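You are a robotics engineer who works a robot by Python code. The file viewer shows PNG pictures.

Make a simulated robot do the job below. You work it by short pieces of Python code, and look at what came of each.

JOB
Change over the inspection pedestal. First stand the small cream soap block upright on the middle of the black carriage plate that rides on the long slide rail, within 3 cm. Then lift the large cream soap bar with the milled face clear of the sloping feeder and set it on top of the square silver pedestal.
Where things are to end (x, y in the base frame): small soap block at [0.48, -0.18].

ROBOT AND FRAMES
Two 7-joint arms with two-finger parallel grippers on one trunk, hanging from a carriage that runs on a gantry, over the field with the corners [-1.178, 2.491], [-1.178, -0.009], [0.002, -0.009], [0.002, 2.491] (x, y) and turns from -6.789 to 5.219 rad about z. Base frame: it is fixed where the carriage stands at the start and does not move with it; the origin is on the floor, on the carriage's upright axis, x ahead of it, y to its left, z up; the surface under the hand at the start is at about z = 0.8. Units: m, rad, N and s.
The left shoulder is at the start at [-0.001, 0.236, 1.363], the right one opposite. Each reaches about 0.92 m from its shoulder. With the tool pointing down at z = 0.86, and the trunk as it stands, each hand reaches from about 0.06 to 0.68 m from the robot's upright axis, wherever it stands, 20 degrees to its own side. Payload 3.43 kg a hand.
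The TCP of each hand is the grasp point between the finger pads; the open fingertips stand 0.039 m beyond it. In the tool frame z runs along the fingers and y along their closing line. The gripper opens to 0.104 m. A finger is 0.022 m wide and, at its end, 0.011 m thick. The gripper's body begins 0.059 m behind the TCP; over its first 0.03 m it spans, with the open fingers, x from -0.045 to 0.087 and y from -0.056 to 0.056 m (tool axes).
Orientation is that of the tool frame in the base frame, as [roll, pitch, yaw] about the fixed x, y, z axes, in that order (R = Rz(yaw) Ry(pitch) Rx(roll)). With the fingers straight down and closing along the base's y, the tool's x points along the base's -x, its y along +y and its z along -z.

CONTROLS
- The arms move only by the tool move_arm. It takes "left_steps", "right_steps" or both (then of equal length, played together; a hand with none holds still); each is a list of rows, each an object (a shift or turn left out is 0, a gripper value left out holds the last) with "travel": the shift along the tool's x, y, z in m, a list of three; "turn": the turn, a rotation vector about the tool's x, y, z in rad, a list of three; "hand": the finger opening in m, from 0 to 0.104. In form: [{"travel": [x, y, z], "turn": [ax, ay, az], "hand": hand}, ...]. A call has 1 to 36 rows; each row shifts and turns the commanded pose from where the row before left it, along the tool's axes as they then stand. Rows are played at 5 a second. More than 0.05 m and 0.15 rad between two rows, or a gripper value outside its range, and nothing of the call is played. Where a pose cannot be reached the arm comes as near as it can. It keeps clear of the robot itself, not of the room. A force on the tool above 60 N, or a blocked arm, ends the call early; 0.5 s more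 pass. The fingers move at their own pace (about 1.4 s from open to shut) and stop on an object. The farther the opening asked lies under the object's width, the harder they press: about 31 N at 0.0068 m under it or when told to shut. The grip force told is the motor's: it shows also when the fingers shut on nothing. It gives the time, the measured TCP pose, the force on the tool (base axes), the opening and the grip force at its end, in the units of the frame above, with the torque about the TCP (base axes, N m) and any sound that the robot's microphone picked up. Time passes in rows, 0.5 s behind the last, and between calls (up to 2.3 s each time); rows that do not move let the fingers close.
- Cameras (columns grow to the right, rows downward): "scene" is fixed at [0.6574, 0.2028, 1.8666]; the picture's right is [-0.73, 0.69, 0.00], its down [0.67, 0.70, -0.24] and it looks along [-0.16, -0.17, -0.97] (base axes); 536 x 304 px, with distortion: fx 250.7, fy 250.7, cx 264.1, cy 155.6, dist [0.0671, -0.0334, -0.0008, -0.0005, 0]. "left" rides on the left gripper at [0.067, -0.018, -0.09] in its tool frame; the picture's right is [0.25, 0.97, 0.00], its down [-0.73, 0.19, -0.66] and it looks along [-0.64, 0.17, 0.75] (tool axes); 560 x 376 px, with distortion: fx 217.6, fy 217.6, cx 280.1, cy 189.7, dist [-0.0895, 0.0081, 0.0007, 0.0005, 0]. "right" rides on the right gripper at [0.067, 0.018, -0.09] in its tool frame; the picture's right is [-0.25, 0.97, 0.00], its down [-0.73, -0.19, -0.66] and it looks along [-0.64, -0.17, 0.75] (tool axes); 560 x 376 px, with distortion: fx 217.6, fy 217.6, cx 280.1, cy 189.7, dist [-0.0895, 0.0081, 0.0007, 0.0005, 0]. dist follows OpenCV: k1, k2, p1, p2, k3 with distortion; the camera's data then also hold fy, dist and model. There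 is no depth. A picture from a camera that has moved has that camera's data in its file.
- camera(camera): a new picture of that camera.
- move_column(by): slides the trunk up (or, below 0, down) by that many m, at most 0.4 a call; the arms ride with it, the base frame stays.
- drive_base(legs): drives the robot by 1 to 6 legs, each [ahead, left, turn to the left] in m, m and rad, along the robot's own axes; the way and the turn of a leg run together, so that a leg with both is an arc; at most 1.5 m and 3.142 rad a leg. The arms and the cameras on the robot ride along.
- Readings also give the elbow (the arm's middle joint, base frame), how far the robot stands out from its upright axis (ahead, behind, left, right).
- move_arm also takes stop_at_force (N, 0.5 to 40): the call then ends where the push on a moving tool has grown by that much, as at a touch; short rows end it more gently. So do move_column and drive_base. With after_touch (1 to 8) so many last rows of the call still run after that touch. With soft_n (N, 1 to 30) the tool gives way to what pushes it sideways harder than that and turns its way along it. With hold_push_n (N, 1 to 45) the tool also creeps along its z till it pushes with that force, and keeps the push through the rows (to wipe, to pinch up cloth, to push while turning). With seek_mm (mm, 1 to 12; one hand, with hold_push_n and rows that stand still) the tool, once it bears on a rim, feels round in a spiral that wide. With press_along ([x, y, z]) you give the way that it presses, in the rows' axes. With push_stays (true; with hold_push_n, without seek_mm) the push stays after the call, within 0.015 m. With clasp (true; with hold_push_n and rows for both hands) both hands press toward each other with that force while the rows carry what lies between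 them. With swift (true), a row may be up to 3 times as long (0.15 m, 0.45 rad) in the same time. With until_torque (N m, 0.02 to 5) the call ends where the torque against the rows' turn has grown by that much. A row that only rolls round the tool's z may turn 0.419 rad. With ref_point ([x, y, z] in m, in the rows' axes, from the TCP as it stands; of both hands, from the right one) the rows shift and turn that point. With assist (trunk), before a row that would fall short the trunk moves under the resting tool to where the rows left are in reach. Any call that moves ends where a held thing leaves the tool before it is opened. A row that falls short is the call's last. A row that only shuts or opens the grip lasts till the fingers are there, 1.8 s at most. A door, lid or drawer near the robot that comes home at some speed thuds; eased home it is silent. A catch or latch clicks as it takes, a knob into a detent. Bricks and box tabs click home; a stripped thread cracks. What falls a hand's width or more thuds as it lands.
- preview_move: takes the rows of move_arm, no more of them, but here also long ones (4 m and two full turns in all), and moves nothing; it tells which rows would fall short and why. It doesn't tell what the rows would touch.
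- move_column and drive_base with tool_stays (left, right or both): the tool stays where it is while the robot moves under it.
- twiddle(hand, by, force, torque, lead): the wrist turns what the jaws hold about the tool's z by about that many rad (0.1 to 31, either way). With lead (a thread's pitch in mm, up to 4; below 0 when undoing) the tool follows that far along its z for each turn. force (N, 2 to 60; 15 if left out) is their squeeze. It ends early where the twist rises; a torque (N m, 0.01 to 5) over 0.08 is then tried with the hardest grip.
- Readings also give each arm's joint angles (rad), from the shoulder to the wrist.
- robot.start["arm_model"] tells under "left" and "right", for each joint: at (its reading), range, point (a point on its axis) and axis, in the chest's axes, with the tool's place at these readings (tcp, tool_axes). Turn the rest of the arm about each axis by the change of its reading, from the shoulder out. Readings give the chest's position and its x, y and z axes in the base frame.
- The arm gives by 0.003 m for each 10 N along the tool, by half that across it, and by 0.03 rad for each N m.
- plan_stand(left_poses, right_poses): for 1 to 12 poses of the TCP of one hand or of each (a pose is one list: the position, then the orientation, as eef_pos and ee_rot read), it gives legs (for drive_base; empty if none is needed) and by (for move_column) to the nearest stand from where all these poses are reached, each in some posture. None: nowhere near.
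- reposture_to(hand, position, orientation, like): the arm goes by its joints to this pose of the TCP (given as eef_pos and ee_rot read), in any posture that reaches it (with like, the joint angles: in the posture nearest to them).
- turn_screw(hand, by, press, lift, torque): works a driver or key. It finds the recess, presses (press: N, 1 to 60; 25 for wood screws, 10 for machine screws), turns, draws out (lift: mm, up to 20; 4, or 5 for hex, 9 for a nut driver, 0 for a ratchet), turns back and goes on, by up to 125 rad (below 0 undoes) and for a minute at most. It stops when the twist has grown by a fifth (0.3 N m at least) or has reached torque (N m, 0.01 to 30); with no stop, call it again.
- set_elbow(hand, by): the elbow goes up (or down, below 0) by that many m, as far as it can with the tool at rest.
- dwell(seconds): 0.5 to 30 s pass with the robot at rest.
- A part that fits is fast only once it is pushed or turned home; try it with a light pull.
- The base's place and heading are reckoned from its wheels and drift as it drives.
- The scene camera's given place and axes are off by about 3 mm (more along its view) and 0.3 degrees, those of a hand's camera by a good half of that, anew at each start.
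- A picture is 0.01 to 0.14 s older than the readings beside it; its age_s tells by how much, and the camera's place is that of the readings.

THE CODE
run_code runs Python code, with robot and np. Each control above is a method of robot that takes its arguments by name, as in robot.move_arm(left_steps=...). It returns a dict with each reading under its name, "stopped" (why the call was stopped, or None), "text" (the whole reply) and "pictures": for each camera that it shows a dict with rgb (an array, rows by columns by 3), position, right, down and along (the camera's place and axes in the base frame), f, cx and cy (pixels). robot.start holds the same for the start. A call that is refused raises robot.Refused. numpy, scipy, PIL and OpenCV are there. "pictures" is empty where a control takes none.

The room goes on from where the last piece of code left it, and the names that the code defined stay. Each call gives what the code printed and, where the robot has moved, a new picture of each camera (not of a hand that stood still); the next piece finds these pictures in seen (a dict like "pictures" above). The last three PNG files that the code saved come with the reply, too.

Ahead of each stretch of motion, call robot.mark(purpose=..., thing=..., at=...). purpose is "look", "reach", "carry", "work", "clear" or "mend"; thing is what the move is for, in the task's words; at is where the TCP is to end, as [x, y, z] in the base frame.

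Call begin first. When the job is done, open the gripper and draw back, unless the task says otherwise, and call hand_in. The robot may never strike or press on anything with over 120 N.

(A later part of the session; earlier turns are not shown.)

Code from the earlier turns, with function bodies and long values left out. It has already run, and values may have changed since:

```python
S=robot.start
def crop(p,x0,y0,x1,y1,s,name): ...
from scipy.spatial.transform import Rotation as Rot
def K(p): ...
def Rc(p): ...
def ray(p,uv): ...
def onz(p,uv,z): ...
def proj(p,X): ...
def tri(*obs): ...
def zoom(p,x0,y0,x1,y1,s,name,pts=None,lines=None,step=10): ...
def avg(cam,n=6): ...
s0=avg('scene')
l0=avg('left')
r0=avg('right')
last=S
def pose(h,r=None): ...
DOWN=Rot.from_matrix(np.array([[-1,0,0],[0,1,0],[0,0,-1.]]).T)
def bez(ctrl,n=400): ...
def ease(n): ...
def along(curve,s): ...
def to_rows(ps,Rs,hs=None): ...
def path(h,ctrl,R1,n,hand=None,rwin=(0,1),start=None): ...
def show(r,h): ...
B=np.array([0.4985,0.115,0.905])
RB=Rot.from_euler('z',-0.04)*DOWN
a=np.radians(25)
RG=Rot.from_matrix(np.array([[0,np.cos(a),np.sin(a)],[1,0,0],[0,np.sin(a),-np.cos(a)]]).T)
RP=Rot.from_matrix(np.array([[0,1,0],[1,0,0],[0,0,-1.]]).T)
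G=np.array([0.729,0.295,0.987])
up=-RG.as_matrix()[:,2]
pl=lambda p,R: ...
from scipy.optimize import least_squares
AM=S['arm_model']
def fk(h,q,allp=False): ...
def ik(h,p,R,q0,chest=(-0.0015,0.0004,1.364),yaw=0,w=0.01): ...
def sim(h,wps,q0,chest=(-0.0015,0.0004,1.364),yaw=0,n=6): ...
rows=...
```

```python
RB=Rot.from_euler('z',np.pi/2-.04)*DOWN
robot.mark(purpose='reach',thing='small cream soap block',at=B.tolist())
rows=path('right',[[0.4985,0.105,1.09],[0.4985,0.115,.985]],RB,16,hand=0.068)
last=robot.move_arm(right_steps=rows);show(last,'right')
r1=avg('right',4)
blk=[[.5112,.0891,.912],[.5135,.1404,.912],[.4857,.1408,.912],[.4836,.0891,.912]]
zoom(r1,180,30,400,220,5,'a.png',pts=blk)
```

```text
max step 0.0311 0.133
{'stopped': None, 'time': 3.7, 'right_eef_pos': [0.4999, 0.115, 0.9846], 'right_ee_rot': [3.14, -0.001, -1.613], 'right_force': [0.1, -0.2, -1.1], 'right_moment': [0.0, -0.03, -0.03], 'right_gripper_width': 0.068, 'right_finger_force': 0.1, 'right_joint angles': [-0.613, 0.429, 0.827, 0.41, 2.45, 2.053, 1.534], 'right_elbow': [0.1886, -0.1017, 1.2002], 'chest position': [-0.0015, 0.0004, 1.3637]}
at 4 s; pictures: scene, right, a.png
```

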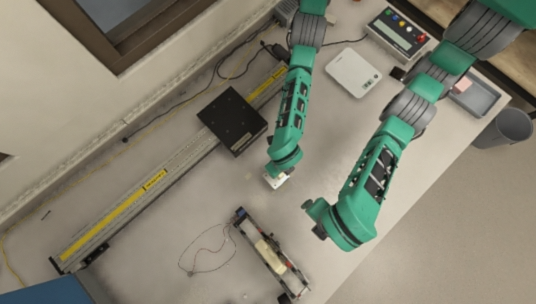

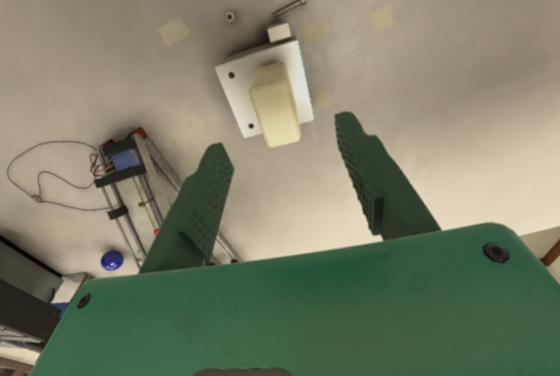

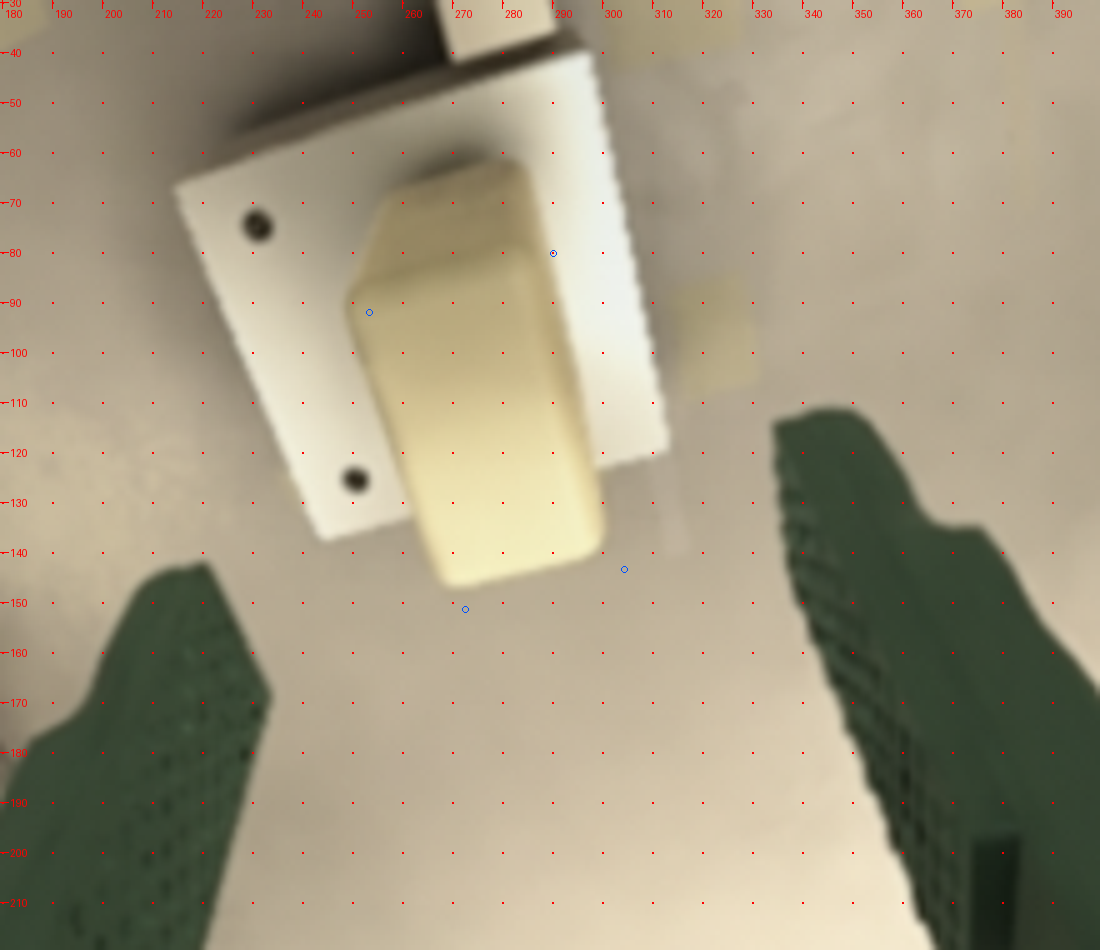

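```python
print('hole1',tri((r1,(231,74.5)),(r0,(437,47.3)),(l0,(144.3,16.5))), onz(r1,(231,74.5),.845))
print('hole2',tri((r1,(250.7,125.3)),(r0,(468.8,42.3)),(l0,(178.1,24.7))), onz(r1,(250.7,125.3),.845))
for uv in [(214,66.5),(244,138),(313.5,119),(297.5,39.5)]: print(onz(r1,uv,.845))
for a_,b_ in [((248,88),(468.5,35.5)),((268,148),(501,32)),((301.5,139.5),(506,8.8)),((287.5,77),(472,12.5))]: print(tri((r1,a_),(r0,b_)),onz(r1,a_,.911))
```

```text
hole1 (array([0.538 , 0.0852, 0.845 ]), [array([2.4, 1.8]), array([-1.1,  1.7]), array([-0.6, -0.8])]) [0.53951521 0.08285643 0.845     ]
hole2 (array([0.5394, 0.141 , 0.8451]), [array([2. , 1.5]), array([-1.4,  1.8]), array([-0.4, -0.9])]) [0.54081737 0.13859934 0.845     ]
[0.55213472 0.07088893 0.845     ]
[0.55417347 0.15095102 0.845     ]
[0.4720785  0.15188064 0.845     ]
[0.4699697  0.07316094 0.845     ]
(array([0.5095, 0.0826, 0.924 ]), [array([ 2.4, -0.9]), array([-0.1,  1.4])]) [0.51408602 0.08550687 0.911     ]
(array([0.5111, 0.128 , 0.9268]), [array([ 1.9, -0.7]), array([-0.1,  1.3])]) [0.51645487 0.13666238 0.911     ]
(array([0.4849, 0.1333, 0.9194]), [array([2.4, 0.1]), array([-0.8,  1.6])]) [0.48715287 0.13714799 0.911     ]
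(array([0.4829, 0.0852, 0.9193]), [array([ 2.7, -0.2]), array([-0.5,  1.5])]) [0.48491633 0.08674454 0.911     ]
at 4 s; pictures: none, as the robot has not moved
```

```python
B=np.array([0.500,0.1125,0.906])
robot.mark(purpose='reach',thing='small cream soap block',at=B.tolist())
rows=path('right',[B],RB,6)+[{'hand':0.021}]
last=robot.move_arm(right_steps=rows);show(last,'right');print(last['text'][-300:])
```

```text
max step 0.0177 0.001
{'stopped': None, 'time': 6.4, 'right_eef_pos': [0.4993, 0.1113, 0.9066], 'right_ee_rot': [3.14, -0.001, -1.613], 'right_force': [-0.6, 1.0, -0.3], 'right_moment': [-0.02, -0.02, 0.03], 'right_gripper_width': 0.0302, 'right_finger_force': 26.5, 'right_joint angles': [-0.607, 0.48, 0.639, 0.386, 2.567, 1.82, 1.649], 'right_elbow': [0.1931, -0.1015, 1.1812], 'chest position': [-0.0015, 0.0004, 1.3644]}
ht joints allow a turn about the tool's z of: [1.396, -4.712]
trunk travel left (down, up): [-0.376, 0.264]
robot x, y, heading: [-0.0041, 0.0005, -0.002]
stands out: [0.609, 0.099, 0.38, 0.335]
chest position: [-0.0015, 0.0004, 1.3644]
chest axes: [[1.0, 0.0, 0.0], [0.0, 1.0, 0.0], [0.0, 0.0, 1.0]]
at 6 s; pictures: scene, right
```

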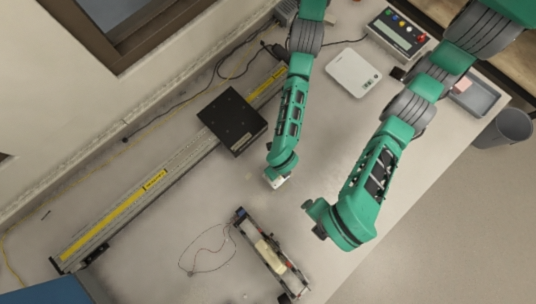

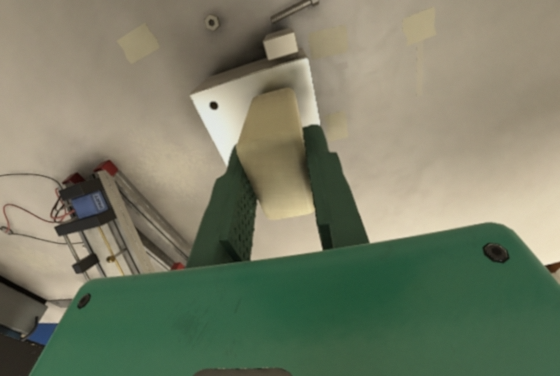

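```python
robot.mark(purpose='carry',thing='small cream soap block',at=[0.48,-0.18,0.947])
rows=path('right',[[0.4993,0.1113,1.045],[0.48,-0.18,1.045],[0.48,-0.18,0.964]],RB,16)
last=robot.move_arm(right_steps=rows);show(last,'right')
r2=avg('right',4)
zoom(r2,100,0,460,240,3,'a.png',step=20)
```

```text
max step 0.0323 0.0
{'stopped': None, 'time': 10.1, 'right_eef_pos': [0.4801, -0.1794, 0.9645], 'right_ee_rot': [-3.137, -0.005, -1.604], 'right_force': [-0.5, 0.1, -0.5], 'right_moment': [0.02, 0.02, 0.02], 'right_gripper_width': 0.0302, 'right_finger_force': 26.4, 'right_joint angles': [-0.119, -0.298, 1.262, 0.789, 2.374, 2.176, 0.96], 'right_elbow': [0.1064, -0.2208, 1.15], 'chest position': [-0.0015, 0.0004, 1.3645]}
at 10 s; pictures: scene, right, a.png
```

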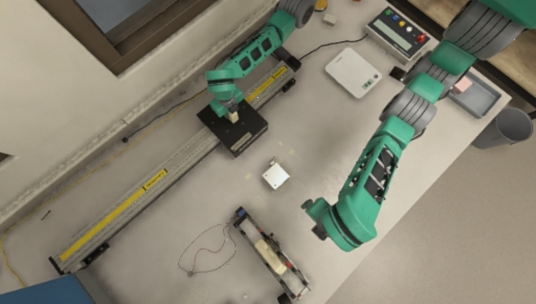

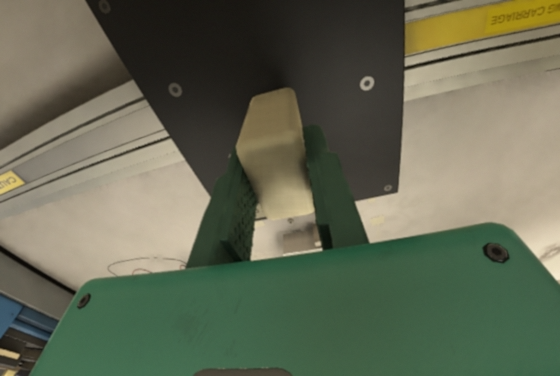

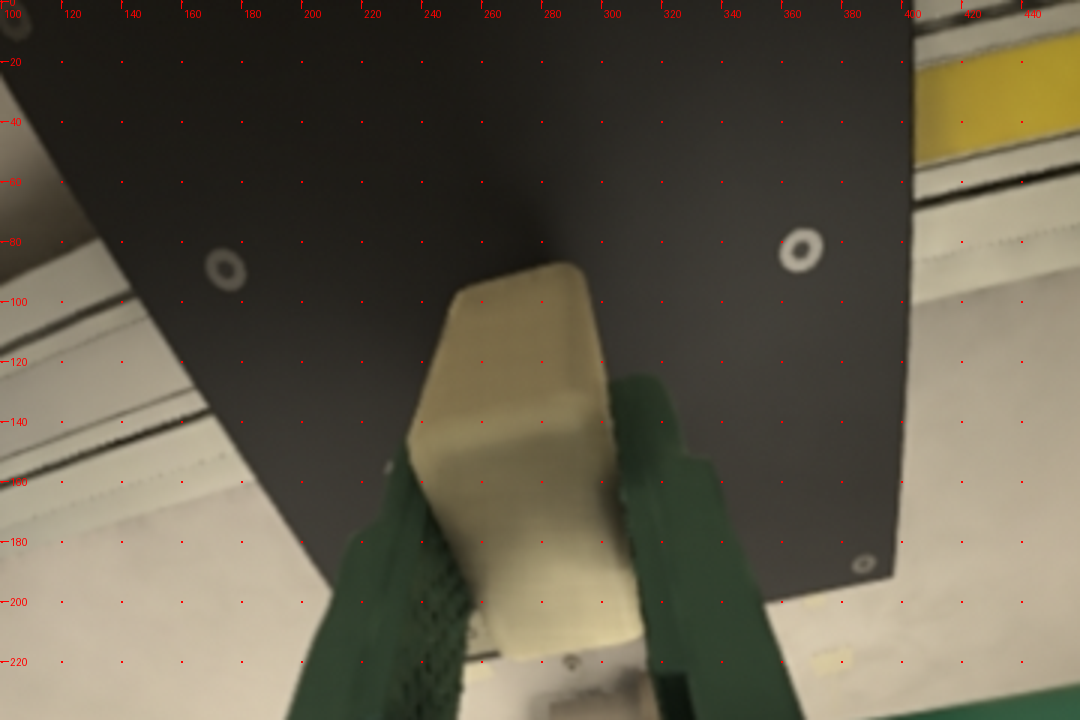

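```python
print(tri((r2,(174.7,89.3)),(r0,(261.6,103.5)),(s0,(212.3,122.1))),tri((r2,(366.5,82.7)),(r0,(257.3,-1)),(s0,(243.2,106.8))))
p0,R0=pose('right');n=7
ps=np.linspace(p0,[0.48,-0.18,0.938],n+1);Rs=[R0]+[RB]*n
last=robot.move_arm(right_steps=to_rows(ps,Rs),stop_at_force=3.0);show(last,'right')
```

```text
(array([ 0.5503, -0.2226,  0.8829]), [array([2.2, 1.2]), array([-0.9,  0.8]), array([0. , 0.1])]) (array([ 0.4102, -0.1854,  0.8811]), [array([0.1, 1.1]), array([-1.2,  0.3]), array([0.1, 0.2])])
{'stopped': "stopped in row 7 (right hand): the force on the tool changed by as much as was asked; the commanded pose now lies on the row's line, as far along as the tool got", 'time': 12.0, 'right_eef_pos': [0.482, -0.1797, 0.9447], 'right_ee_rot': [-3.142, 0.001, -1.612], 'right_force': [-0.7, 1.0, 0.2], 'right_moment': [0.0, -0.02, 0.01], 'right_gripper_width': 0.0302, 'right_finger_force': 26.2, 'right_joint angles': [-0.115, -0.281, 1.213, 0.789, 2.407, 2.131, 0.993], 'right_elbow': [0.1069, -0.2251, 1.1396], 'chest position': [-0.0014, 0.0004, 1.3644]}
at 12 s; pictures: scene, right
```

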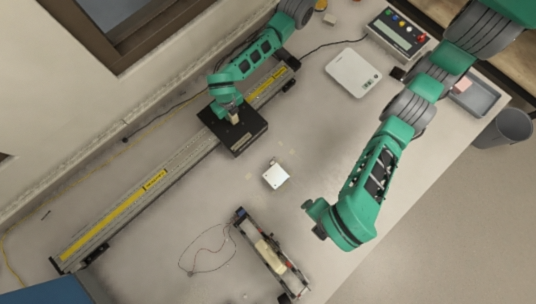

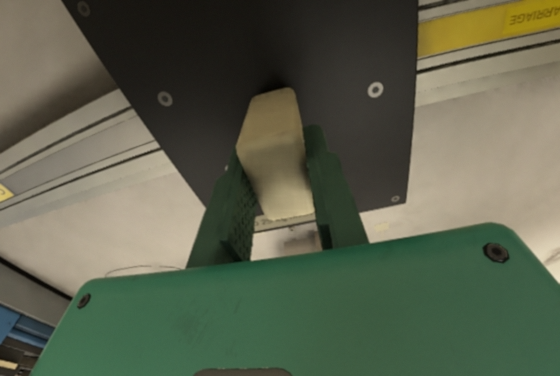

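```python
for uv in [(10,222),(100,160),(190,98)]: print(onz(s0,uv,.8))
PED=np.array([.5115,.1135,.845])
for by,yaw,dz in [(0.2,-35,0),(0.2,-45,0),(0.15,-40,-0.08),(0.2,-50,0),(0.15,-50,0)]:
    print(by,yaw,dz)
    sim('left',[(G+up*.09,RG),(G-up*.005,RG),(G+up*.09,RG),(PED+[0,0,.15],RP),(PED+[0,0,.06],RP),(PED+[0,0,.2],RP)],S['left_joint angles'],chest=(-.0015,by,1.364+dz),yaw=np.radians(yaw))
    print(' right hand at',Rot.from_euler('z',np.radians(yaw)).apply([.48,-.18,1.1])+[0,by,dz],'left',Rot.from_euler('z',np.radians(yaw)).apply(S['left_eef_pos'])+[0,by,dz])
```

```text
[ 1.40075115 -0.48395027  0.8       ]
[ 0.99963957 -0.45285052  0.8       ]
[ 0.53812108 -0.41733     0.8       ]
0.2 -35 0
[0.729 0.257 1.069] [0.25 0.62 0.87 0.19 1.88 2.3  1.01] 0.0 0.0
[0.729 0.297 0.982] [0.31 0.53 0.75 0.29 2.01 2.1  1.13] 0.0 0.0
[0.729 0.257 1.069] [0.25 0.62 0.87 0.19 1.88 2.3  1.01] 0.0 0.0
[0.511 0.114 0.995] [-0.03 -0.35  1.27  0.92  2.28  2.33  1.34] 0.0 0.0
[0.511 0.114 0.905] [-0.03 -0.3   1.06  0.91  2.45  2.06  1.51] 0.0 0.0
[0.511 0.114 1.045] [-0.03 -0.36  1.42  0.86  2.17  2.48  1.24] 0.0 0.0
 right hand at [ 0.28994922 -0.22276406  1.1       ] left [0.63452751 0.13841189 1.173     ]
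0.2 -45 0
[0.729 0.257 1.069] [0.44 0.36 1.16 0.21 1.84 2.36 0.94] 0.0 0.0
[0.729 0.297 0.982] [0.51 0.27 1.03 0.32 1.98 2.13 1.07] 0.0 0.0
[0.729 0.257 1.069] [0.44 0.36 1.16 0.2  1.84 2.35 0.94] 0.0 0.0
[0.511 0.114 0.995] [ 0.15 -0.59  1.43  0.99  2.29  2.31  1.35] 0.0 0.0
[0.511 0.114 0.905] [ 0.15 -0.53  1.21  0.97  2.46  2.04  1.52] 0.0 0.0
[0.511 0.114 1.045] [ 0.15 -0.61  1.58  0.94  2.19  2.46  1.25] 0.0 0.0
 right hand at [ 0.21213203 -0.26669048  1.1       ] left [0.61419295 0.029163   1.173     ]
0.15 -40 -0.08
[0.729 0.257 1.069] [0.42 0.49 1.28 0.03 1.75 2.45 0.78] 0.0 0.0
[0.729 0.297 0.982] [0.49 0.32 1.21 0.19 1.9  2.24 0.9 ] 0.0 0.0
[0.729 0.257 1.069] [0.42 0.49 1.28 0.03 1.75 2.45 0.78] 0.0 0.0
[0.511 0.114 0.995] [ 0.16 -0.61  1.58  1.02  2.04  2.64  1.02] 0.0 0.0
[0.511 0.114 0.905] [ 0.16 -0.56  1.28  1.13  2.26  2.35  1.24] 0.0 0.0
[0.511 0.114 1.045] [ 0.16 -0.57  1.66  0.99  1.84  2.86  0.82] 0.0051 0.014
 right hand at [ 0.25199956 -0.29642605  1.02      ] left [0.62674519 0.03334353 1.093     ]
0.2 -50 0
[0.729 0.257 1.069] [0.55 0.25 1.28 0.21 1.83 2.36 0.91] 0.0 0.0
[0.729 0.297 0.982] [0.61 0.15 1.14 0.33 1.98 2.14 1.05] 0.0 0.0
[0.729 0.257 1.069] [0.55 0.25 1.28 0.21 1.83 2.36 0.91] 0.0 0.0
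[0.511 0.114 0.995] [ 0.25 -0.71  1.49  1.04  2.3   2.29  1.36] 0.0 0.0
[0.511 0.114 0.905] [ 0.25 -0.64  1.28  1.01  2.47  2.03  1.52] 0.0 0.0
[0.511 0.114 1.045] [ 0.25 -0.75  1.64  1.    2.2   2.44  1.25] 0.0 0.0
 right hand at [ 0.17065005 -0.2834031   1.1       ] left [ 0.59696634 -0.02371735  1.173     ]
0.15 -50 0
[0.729 0.257 1.069] [0.63 0.16 1.35 0.24 1.85 2.32 0.86] 0.0 0.0
[0.729 0.297 0.982] [0.7  0.09 1.2  0.34 2.   2.09 0.99] 0.0 0.0
[0.729 0.257 1.069] [0.63 0.16 1.36 0.24 1.85 2.32 0.86] 0.0 0.0
[0.511 0.114 0.995] [ 0.36 -0.88  1.56  1.12  2.32  2.27  1.26] 0.0 0.0
[0.511 0.114 0.905] [ 0.36 -0.78  1.34  1.08  2.48  2.    1.42] 0.0 0.0
[0.511 0.114 1.045] [ 0.36 -0.89  1.66  1.14  2.2   2.45  1.14] 0.0 0.0
 right hand at [ 0.17065005 -0.3334031   1.1       ] left [ 0.59696634 -0.07371735  1.173     ]
at 12 s; pictures: none, as the robot has not moved
```

```python
robot.mark(purpose='clear',thing='small cream soap block',at=[0.482,-0.18,1.12])
rows=[{'hand':0.066}]+path('right',[[0.482,-0.18,1.12]],RB,8)
last=robot.move_arm(right_steps=rows);show(last,'right')
r3=avg('right',4);s3=avg('scene',4)
zoom(r3,170,0,390,130,5,'a.png')
zoom(s3,190,80,280,170,9,'b.png',step=5)
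```

```text
max step 0.0301 0.0
{'stopped': None, 'time': 15.1, 'right_eef_pos': [0.4812, -0.1792, 1.1215], 'right_ee_rot': [-3.142, 0.001, -1.612], 'right_force': [-0.6, 0.0, -0.2], 'right_moment': [0.02, 0.02, -0.03], 'right_gripper_width': 0.066, 'right_finger_force': 0.0, 'right_joint angles': [-0.115, -0.229, 1.571, 0.679, 1.976, 2.719, 0.562], 'right_elbow': [0.1305, -0.2203, 1.2085], 'chest position': [-0.0012, 0.0003, 1.3639]}
at 15 s; pictures: scene, right, a.png, b.png
```

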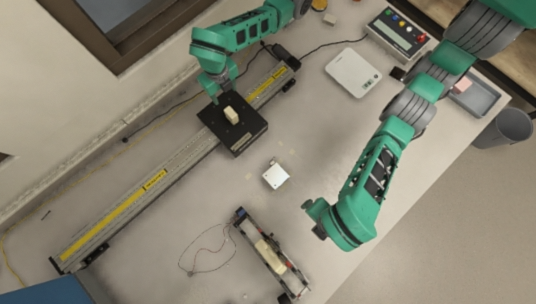

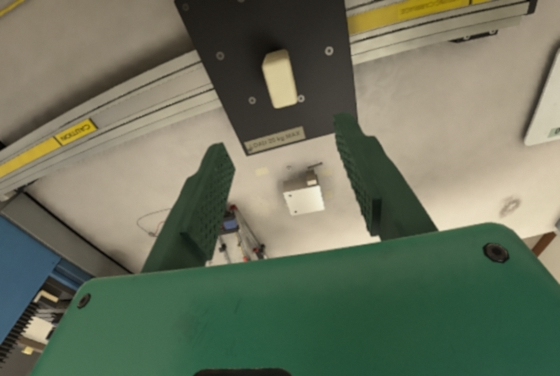

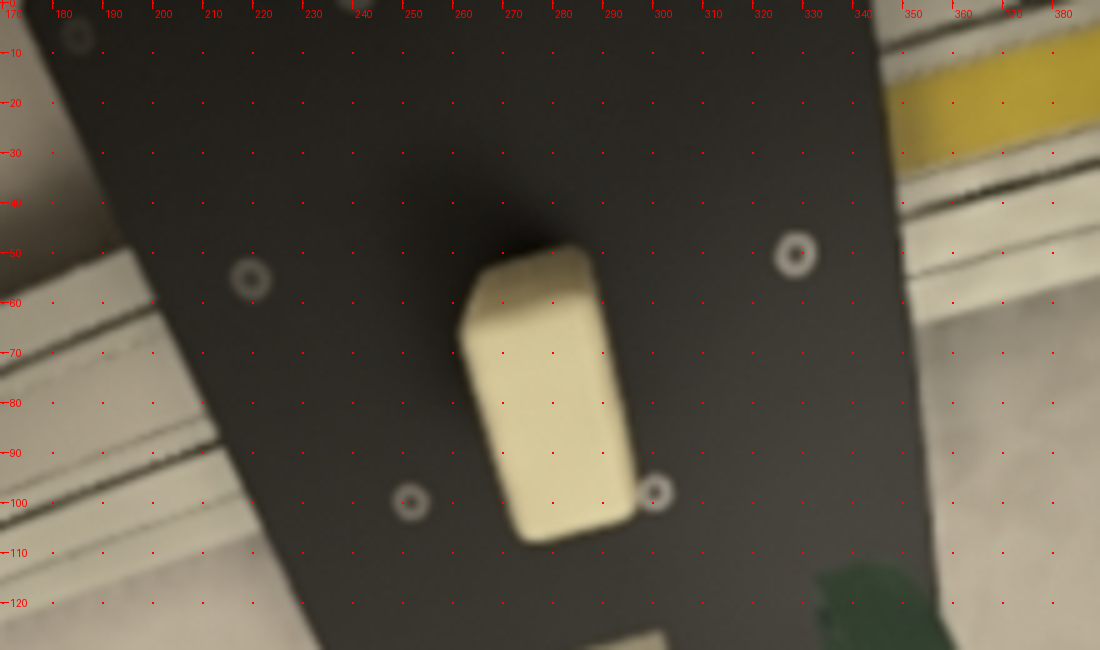

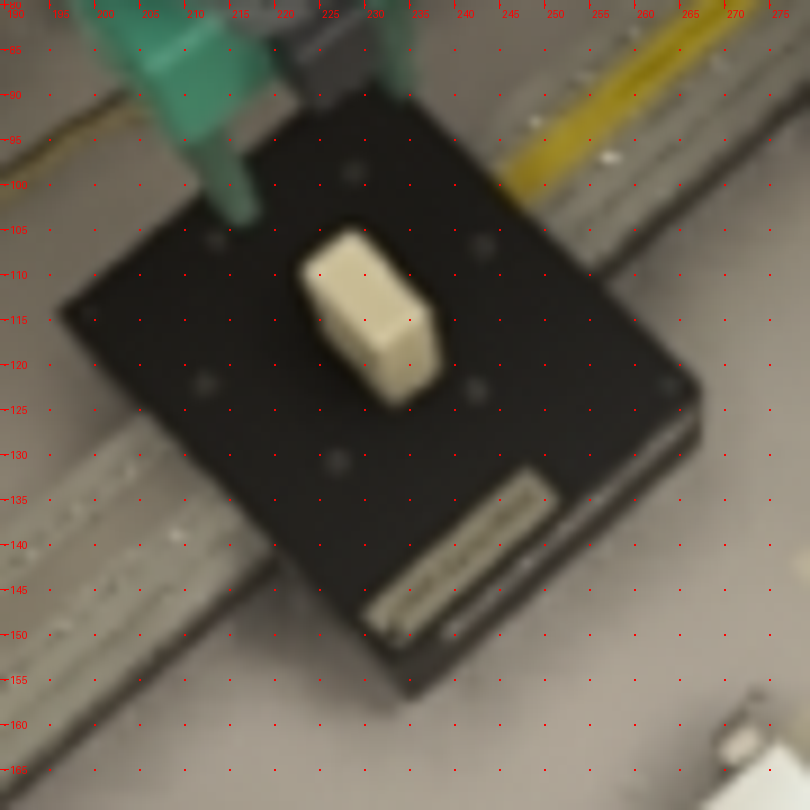

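```python
print('block top',tri((s3,(230,111.7)),(r3,(279.5,83.5))))
by,yaw=0.27,np.radians(-40)
sim('left',[(G+up*.09,RG),(G-up*.005,RG),(G+up*.1,RG),(PED+[0,0,.15],RP),(PED+[0,0,.06],RP),(PED+[0,0,.22],RP)],S['left_joint angles'],chest=(-.0015,by,1.364),yaw=yaw)
v=Rot.from_euler('z',-yaw/2).apply([-0.004,by,0])/np.sinc(yaw/2/np.pi)
robot.mark(purpose='reach',thing='large cream soap bar',at=G.tolist())
last=robot.drive_base(legs=[[float(v[0]),float(v[1]),float(yaw)]]);print(last['text'])
l1=avg('left',5);s4=avg('scene',5)
bar=[[.7135,.2462,.9672],[.7424,.2454,.9657],[.7174,.3444,1.0043],[.7436,.3438,1.0108],[.7144,.3709,.9661]]
print(proj(l1,bar))
zoom(l1,0,0,560,376,2,'a.png',pts=bar+[[.5375,.0865,.845],[.5388,.1416,.846]],step=40)
```

```text
block top (array([ 0.4796, -0.1808,  0.9478]), [array([-0.3,  0.1]), array([1.1, 0.1])])
[0.729 0.257 1.069] [0.24 0.69 0.81 0.18 1.87 2.34 1.08] 0.0 0.0
[0.729 0.297 0.982] [0.3  0.56 0.71 0.29 1.99 2.15 1.19] 0.0 0.0
[0.729 0.253 1.078] [0.24 0.71 0.81 0.16 1.85 2.36 1.07] 0.0 0.0
[0.511 0.114 0.995] [-0.05 -0.21  1.18  0.87  2.28  2.33  1.46] 0.0 0.0
[0.511 0.114 0.905] [-0.05 -0.17  0.97  0.87  2.45  2.06  1.63] 0.0 0.0
[0.511 0.114 1.065] [-0.05 -0.21  1.38  0.78  2.13  2.53  1.31] 0.0 0.0
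time: 17.6
left_eef_pos: [0.6226, 0.1506, 1.1728]
left_ee_rot: [-3.141, 0.0, 2.44]
left_force: [0.1, -0.3, -0.3]
left_moment: [0.03, 0.0, 0.02]
left_gripper_width: 0.1038
left_finger_force: 0.0
left_joint angles: [0.14, 0.304, 1.243, 0.513, 1.85, 2.857, 1.71]
left_elbow: [0.3265, 0.3383, 1.2408]
right_eef_pos: [0.2474, -0.1778, 1.1218]
right_ee_rot: [-3.141, -0.001, -2.316]
right_force: [0.9, 0.5, -0.1]
right_moment: [-0.01, -0.03, 0.01]
right_gripper_width: 0.066
right_finger_force: 0.1
right_joint angles: [-0.115, -0.23, 1.573, 0.677, 1.976, 2.719, 0.562]
right_elbow: [-0.0492, 0.0184, 1.2065]
trunk travel left (down, up): [-0.377, 0.263]
robot x, y, heading: [-0.0005, 0.2688, -0.703]
stands out: [0.609, 0.105, 0.38, 0.314]
chest position: [-0.0038, 0.27, 1.3627]
chest axes: [[0.7633, -0.646, -0.0001], [0.646, 0.7633, 0.0001], [0.0, -0.0001, 1.0]]
[[370.07492834 110.65938086]
 [373.06908003 127.98036666]
 [459.1438699   94.60343711]
 [461.23943922 115.96204885]
 [461.03016934  75.63118839]]
at 18 s; pictures: scene, right, left, a.png
```

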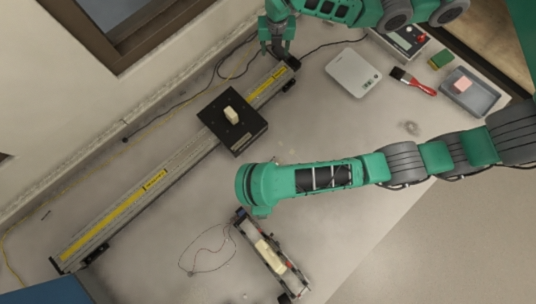

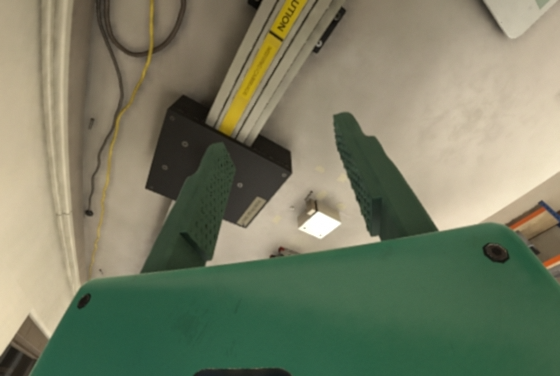

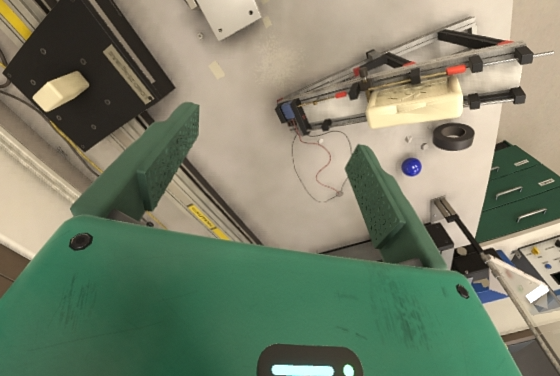

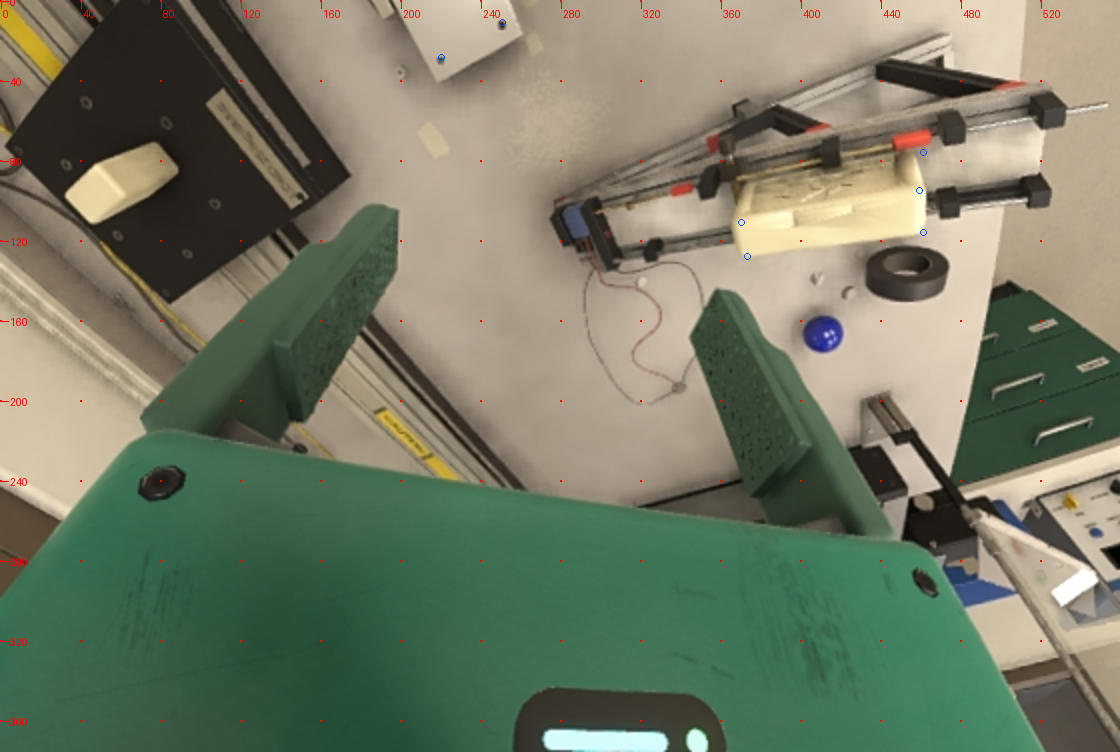

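```python
def box(top,a,L,W,H,yw=0):
    Z=Rot.from_euler('z',yw)
    ex=Z.apply([1,0,0.]);el=Z.apply([0,np.cos(a),np.sin(a)]);eu=Z.apply([0,-np.sin(a),np.cos(a)])
    c={(i,j,k):np.array(top)+ex*i*W/2+el*j*L/2-eu*k*H for i in(-1,1) for j in(-1,1) for k in(0,1)}
    return [(c[u],c[v]) for u in c for v in c if u<v and sum(x!=y for x,y in zip(u,v))==1]
ln=box(G,np.radians(25),.112,.036,.06)
zoom(l1,330,45,490,140,7,'a.png')
zoom(l1,330,45,490,140,7,'b.png',lines=ln)
zoom(l0,180,115,340,225,7,'c.png',lines=ln)
```

```text
at 18 s; pictures: a.png, b.png, c.png
```

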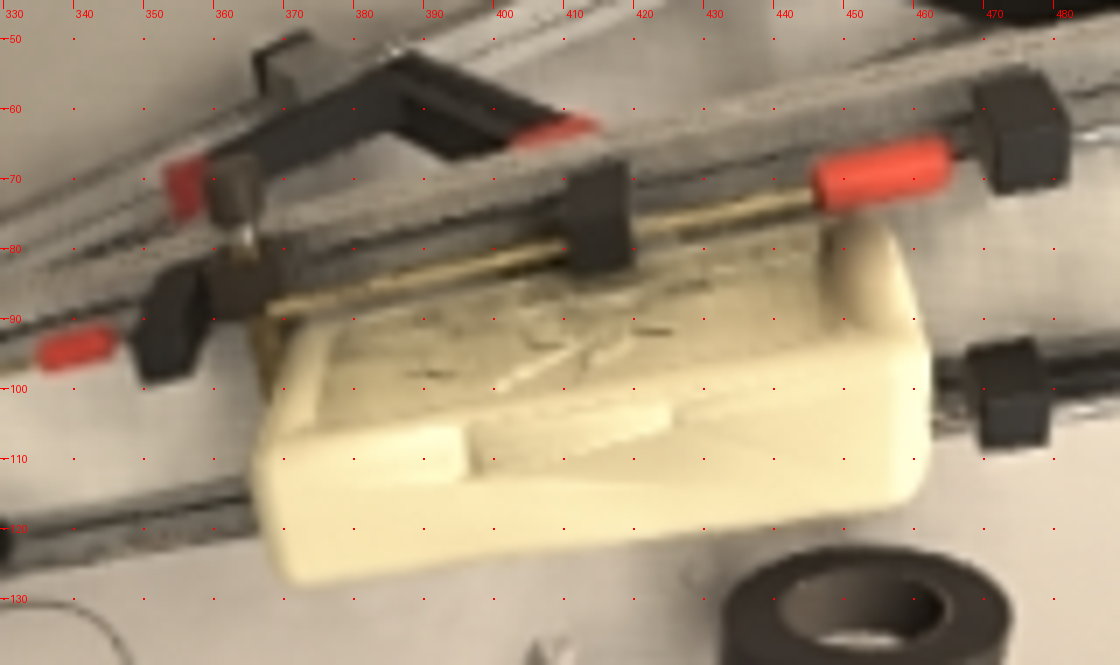

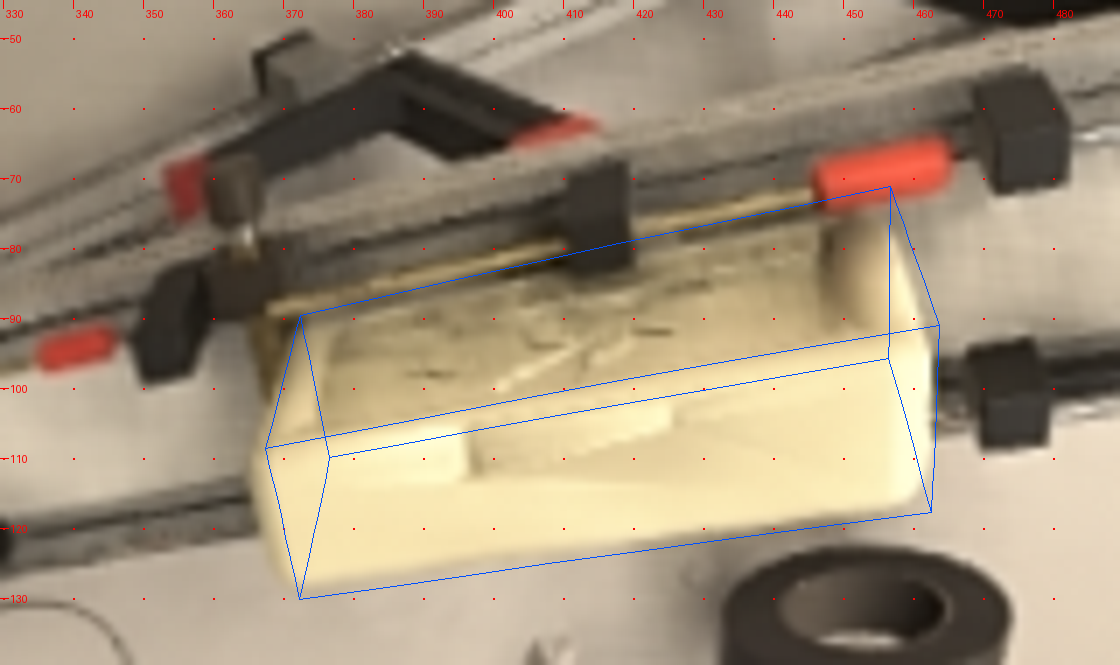

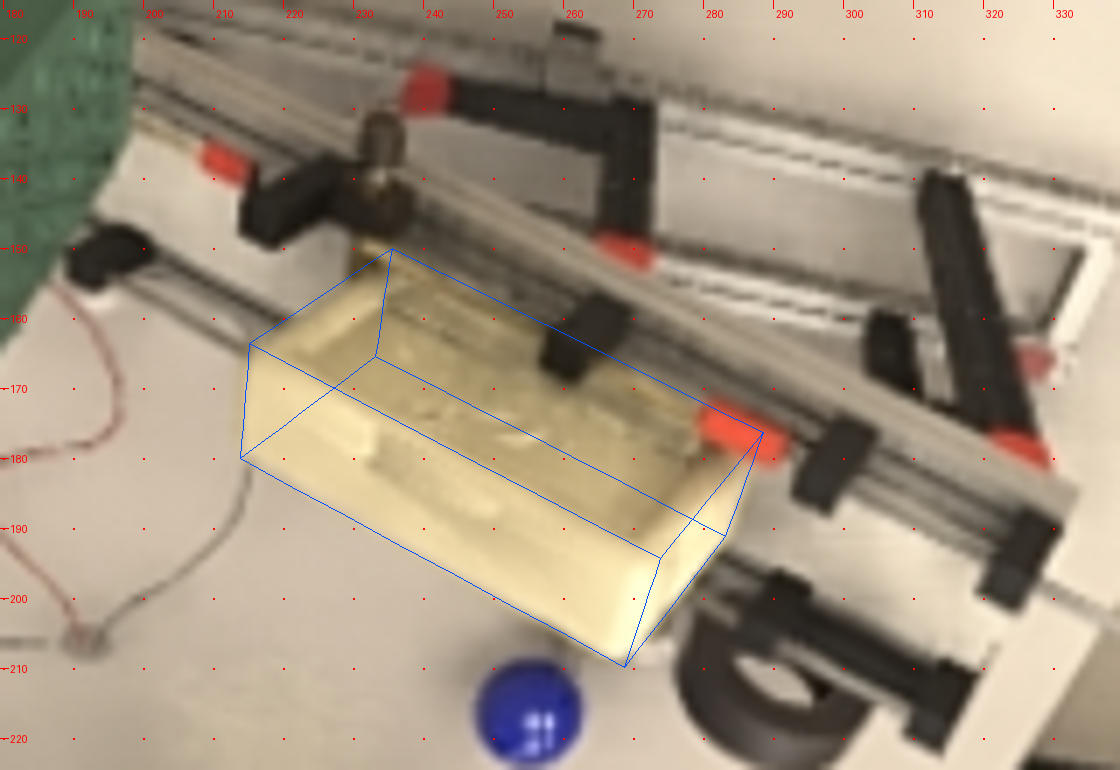

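```python
print('red1',tri((l1,(340.2,94.2)),(l0,(211.3,137.8)),(s0,(259.2,229.8))))
print('red2',tri((l1,(455.5,69.4)),(l0,(285.5,176.2)),(s0,(288,263.7))))
print('clipmid',tri((l1,(415.3,79)),(l0,(260,165.5)),(s0,(278,252.5))))
print('clip3',tri((l1,(476.5,66.5)),(l0,(296.3,184.5)),(s0,(293,269))))
G=np.array([0.7285,0.294,0.9865])
PRE=G+up*0.08
rows=path('left',[G+up*0.17,PRE],RG,12,hand=0.068)
pv=robot.preview_move(left_steps=rows+[{'travel':[0,0,.075]}])['text'];print(pv)
if pv.startswith('every'):
    robot.mark(purpose='reach',thing='large cream soap bar',at=(G+up*.01).tolist())
    last=robot.move_arm(left_steps=rows);show(last,'left')
    l2=avg('left',5)
    ln=box(G,np.radians(25),.112,.036,.06)
    zoom(l2,150,0,410,240,4,'a.png')
    zoom(l2,150,0,410,240,4,'b.png',lines=ln)
```

```text
red1 (array([0.7016, 0.2225, 0.8996]), [array([0.5, 0.3]), array([ 0.4, -0.1]), array([-0.1, -0.4])])
red2 (array([0.7031, 0.364 , 0.9671]), [array([0.9, 0. ]), array([ 0.5, -0.4]), array([-0.4, -0.3])])
clipmid (array([0.7035, 0.3188, 0.9508]), [array([1. , 0.5]), array([ 0.5, -0.5]), array([-0.3, -0.4])])
clip3 (array([0.7024, 0.3824, 0.983 ]), [array([2.1, 0. ]), array([ 0.6, -1. ]), array([-0.8, -0.4])])
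max step 0.0232 0.112
every row is in reach
{'stopped': None, 'time': 20.5, 'left_eef_pos': [0.7298, 0.262, 1.0585], 'left_ee_rot': [-3.137, -0.435, 1.569], 'left_force': [-0.1, 0.6, -0.9], 'left_moment': [-0.01, 0.0, 0.03], 'left_gripper_width': 0.0678, 'left_finger_force': 0.2, 'left_joint angles': [0.253, 0.682, 0.77, 0.213, 1.868, 2.342, 1.073], 'left_elbow': [0.3904, 0.3361, 1.2547], 'chest position': [-0.0035, 0.2697, 1.3593]}
at 21 s; pictures: scene, left, a.png, b.png
```

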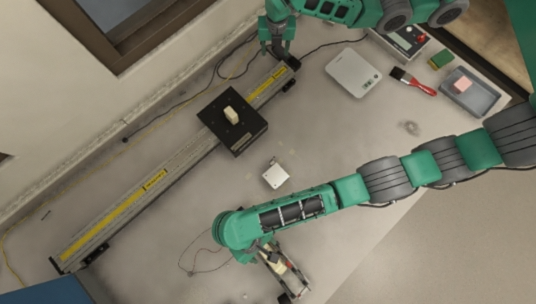

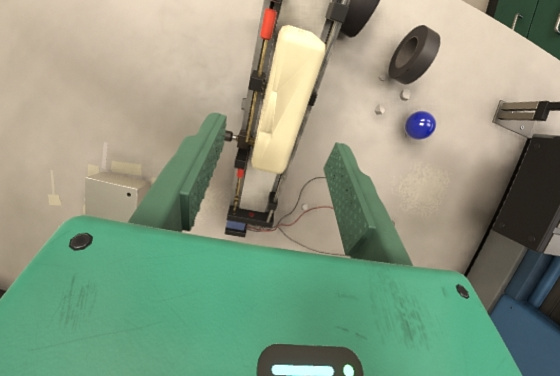

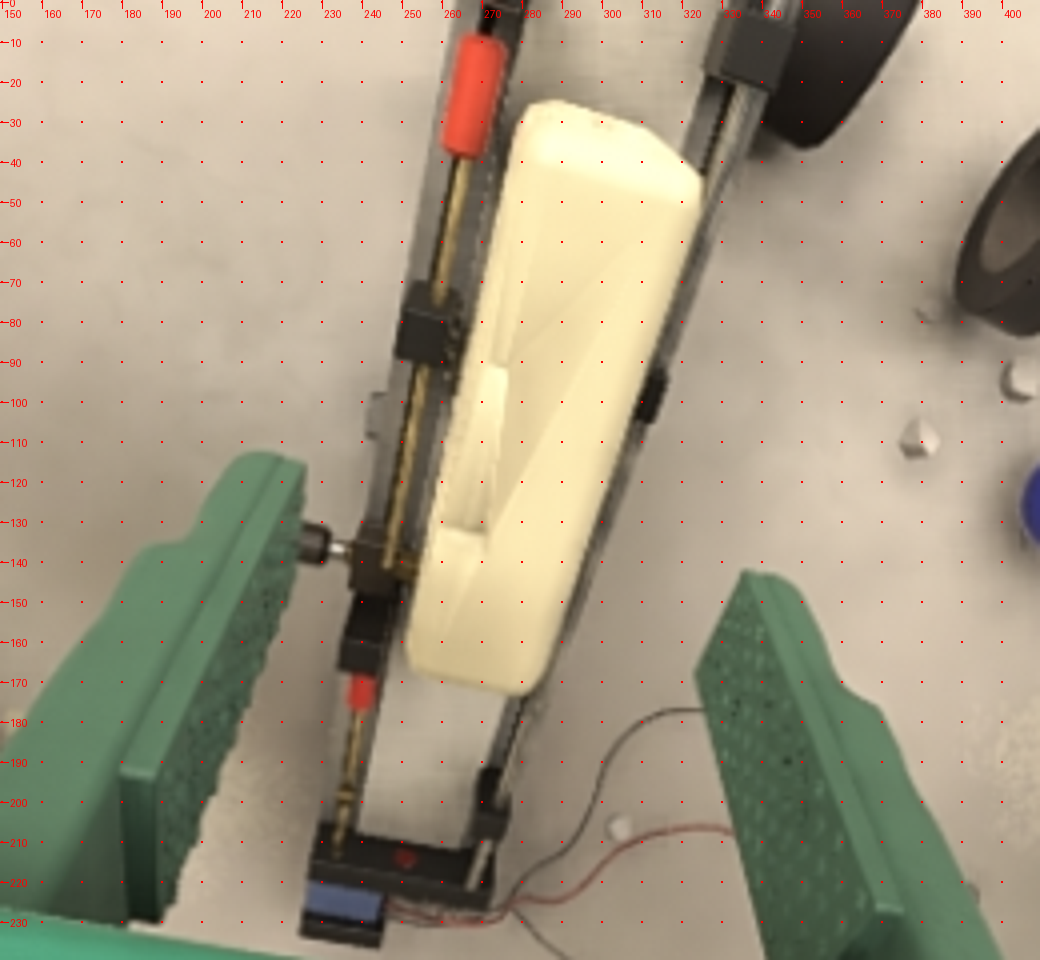

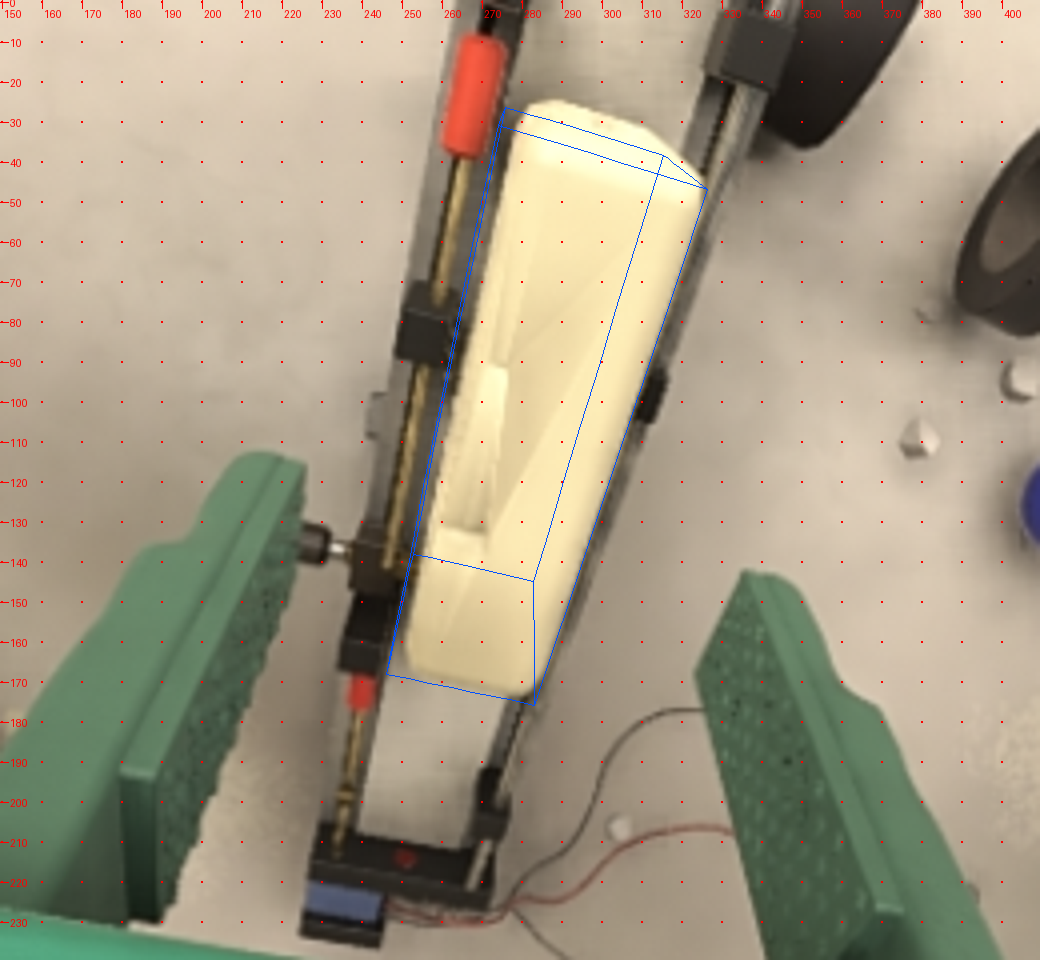

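```python
el=RG.as_matrix()[:,0]
def bc(X): d=np.array(X)-G; return np.round([d[0],d@el,d@up],4)
for n,o in [('clip',[(l2,(255.3,84)),(l1,(415.3,79)),(l0,(260,165.5))]),('red1',[(l2,(239.7,172)),(l1,(340.2,94.2)),(l0,(211.3,137.8))]),('red2',[(l2,(267.7,23.7)),(l1,(455.5,69.4)),(l0,(285.5,176.2))]),('notch',[(l2,(271,132.5)),(l1,(396.5,113)),(l0,(232,179))]),('notch2',[(l2,(276,91.5)),(l1,(425.5,106)),(l0,(250,188))]),('farclip',[(l2,(337,5)),(l1,(474,104))])]:
    X,e=tri(*o);print(n,X,bc(X),e)
# silhouette points -> rounded box fit (each ray tangent)
sil=[(l2,[(251,160),(253,166.5),(260,169.5),(270,171.8),(279,173.3),(284,170),(290,152),(300,123),(310,95),(320,65),(325,47),(318,37),(310,31),(298,27),(287,24.3),(280,28),(277,42),(255,142)]),
     (l1,[(365.5,112),(367,120),(371,127.5),(385,126.5),(410,122.8),(440,119.3),(457,117),(462,110),(462.5,98),(460.5,87),(456.5,78),(369,101),(372,91)]),
     (l0,[(214.3,170),(214.5,178),(225,185),(245,196),(262,206.5),(268,208.3),(273,203),(280,195),(285,187),(219,162),(228,156.5)])]
def sdf(X,p):
    top=p[:3];a_,yw,L,W,H,r=p[3:9];Z=Rot.from_euler('z',yw)*Rot.from_euler('x',a_)
    q=np.abs(Z.inv().apply(X-top)+[0,0,H/2])-(np.array([W,L,H])/2-r)
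    return np.linalg.norm(np.maximum(q,0),axis=1)+np.minimum(q.max(1),0)-r
rays=[ray(p,uv) for p,us in sil for uv in us];ts=np.linspace(.1,.5,1600)[:,None]
p0_=np.r_[G,np.radians(25),0,.112,.034,.06,.005]
f=lambda p:np.r_[[sdf(o+ts*d,p).min() for o,d in rays],(p[8]-.005)*.3]
so=least_squares(f,p0_,x_scale=[.001]*3+[.02,.02]+[.001]*4);print(so.x.round(4),np.degrees(so.x[3:5]),np.abs(so.fun).max(),bc(so.x[:3]))
```

```text
clip [0.7032 0.3184 0.9515] [-0.0253  0.0073 -0.042 ] [array([-0.3,  1.2]), array([0.9, 0.5]), array([ 0.3, -0.5])]
red1 [0.7026 0.2223 0.897 ] [-0.0259 -0.1028 -0.0508] [array([-0.3,  0.9]), array([0.2, 0.4]), array([ 0.7, -0.3])]
red2 [0.7035 0.364  0.9672] [-0.025   0.0553 -0.0471] [array([-0.6,  2. ]), array([1. , 0.3]), array([ 0.4, -0.2])]
notch [0.7257 0.278  0.9768] [-0.0028 -0.0186 -0.002 ] [array([-0.1,  3.1]), array([ 0.5, -0.8]), array([1. , 0.4])]
notch2 [0.7214 0.309  0.9948] [-0.0071  0.0171  0.0012] [array([-0. ,  2.7]), array([ 1. , -0.5]), array([0.5, 0.1])]
farclip [0.7533 0.3842 0.9818] [ 0.0248  0.0798 -0.0424] [array([-0.6,  5.5]), array([ 3.1, -1. ])]
[ 0.7306  0.2924  0.9861  0.4761 -0.0022  0.1165  0.0332  0.0685  0.0059] [27.27595303 -0.12424412] 0.002292830110607986 [ 0.0021 -0.0016  0.0003]
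at 21 s; pictures: none, as the robot has not moved
```

```python
a=np.radians(26.4)
RG=Rot.from_matrix(np.array([[0,np.cos(a),np.sin(a)],[1,0,0],[0,np.sin(a),-np.cos(a)]]).T);up=-RG.as_matrix()[:,2];el=RG.as_matrix()[:,0]
G=np.array([0.7305,0.2928,0.9862]);T=G+up*0.006
robot.mark(purpose='reach',thing='large cream soap bar',at=T.tolist())
last=robot.move_arm(left_steps=path('left',[T],RG,7)+[{'hand':0.021}]);show(last,'left')
l3=avg('left',4)
zoom(l3,150,0,410,270,4,'a.png',lines=box(G,a,.115,.033,.066))
```

```text
max step 0.0144 0.005
{'stopped': None, 'time': 23.4, 'left_eef_pos': [0.7307, 0.2888, 0.9901], 'left_ee_rot': [3.136, -0.459, 1.575], 'left_force': [1.0, 0.8, -0.9], 'left_moment': [-0.01, -0.03, -0.04], 'left_gripper_width': 0.0338, 'left_finger_force': 31.1, 'left_joint angles': [0.286, 0.609, 0.661, 0.312, 1.944, 2.192, 1.175], 'left_elbow': [0.3854, 0.3471, 1.2155], 'chest position': [-0.0034, 0.2698, 1.3593]}
at 23 s; pictures: scene, left, a.png
```

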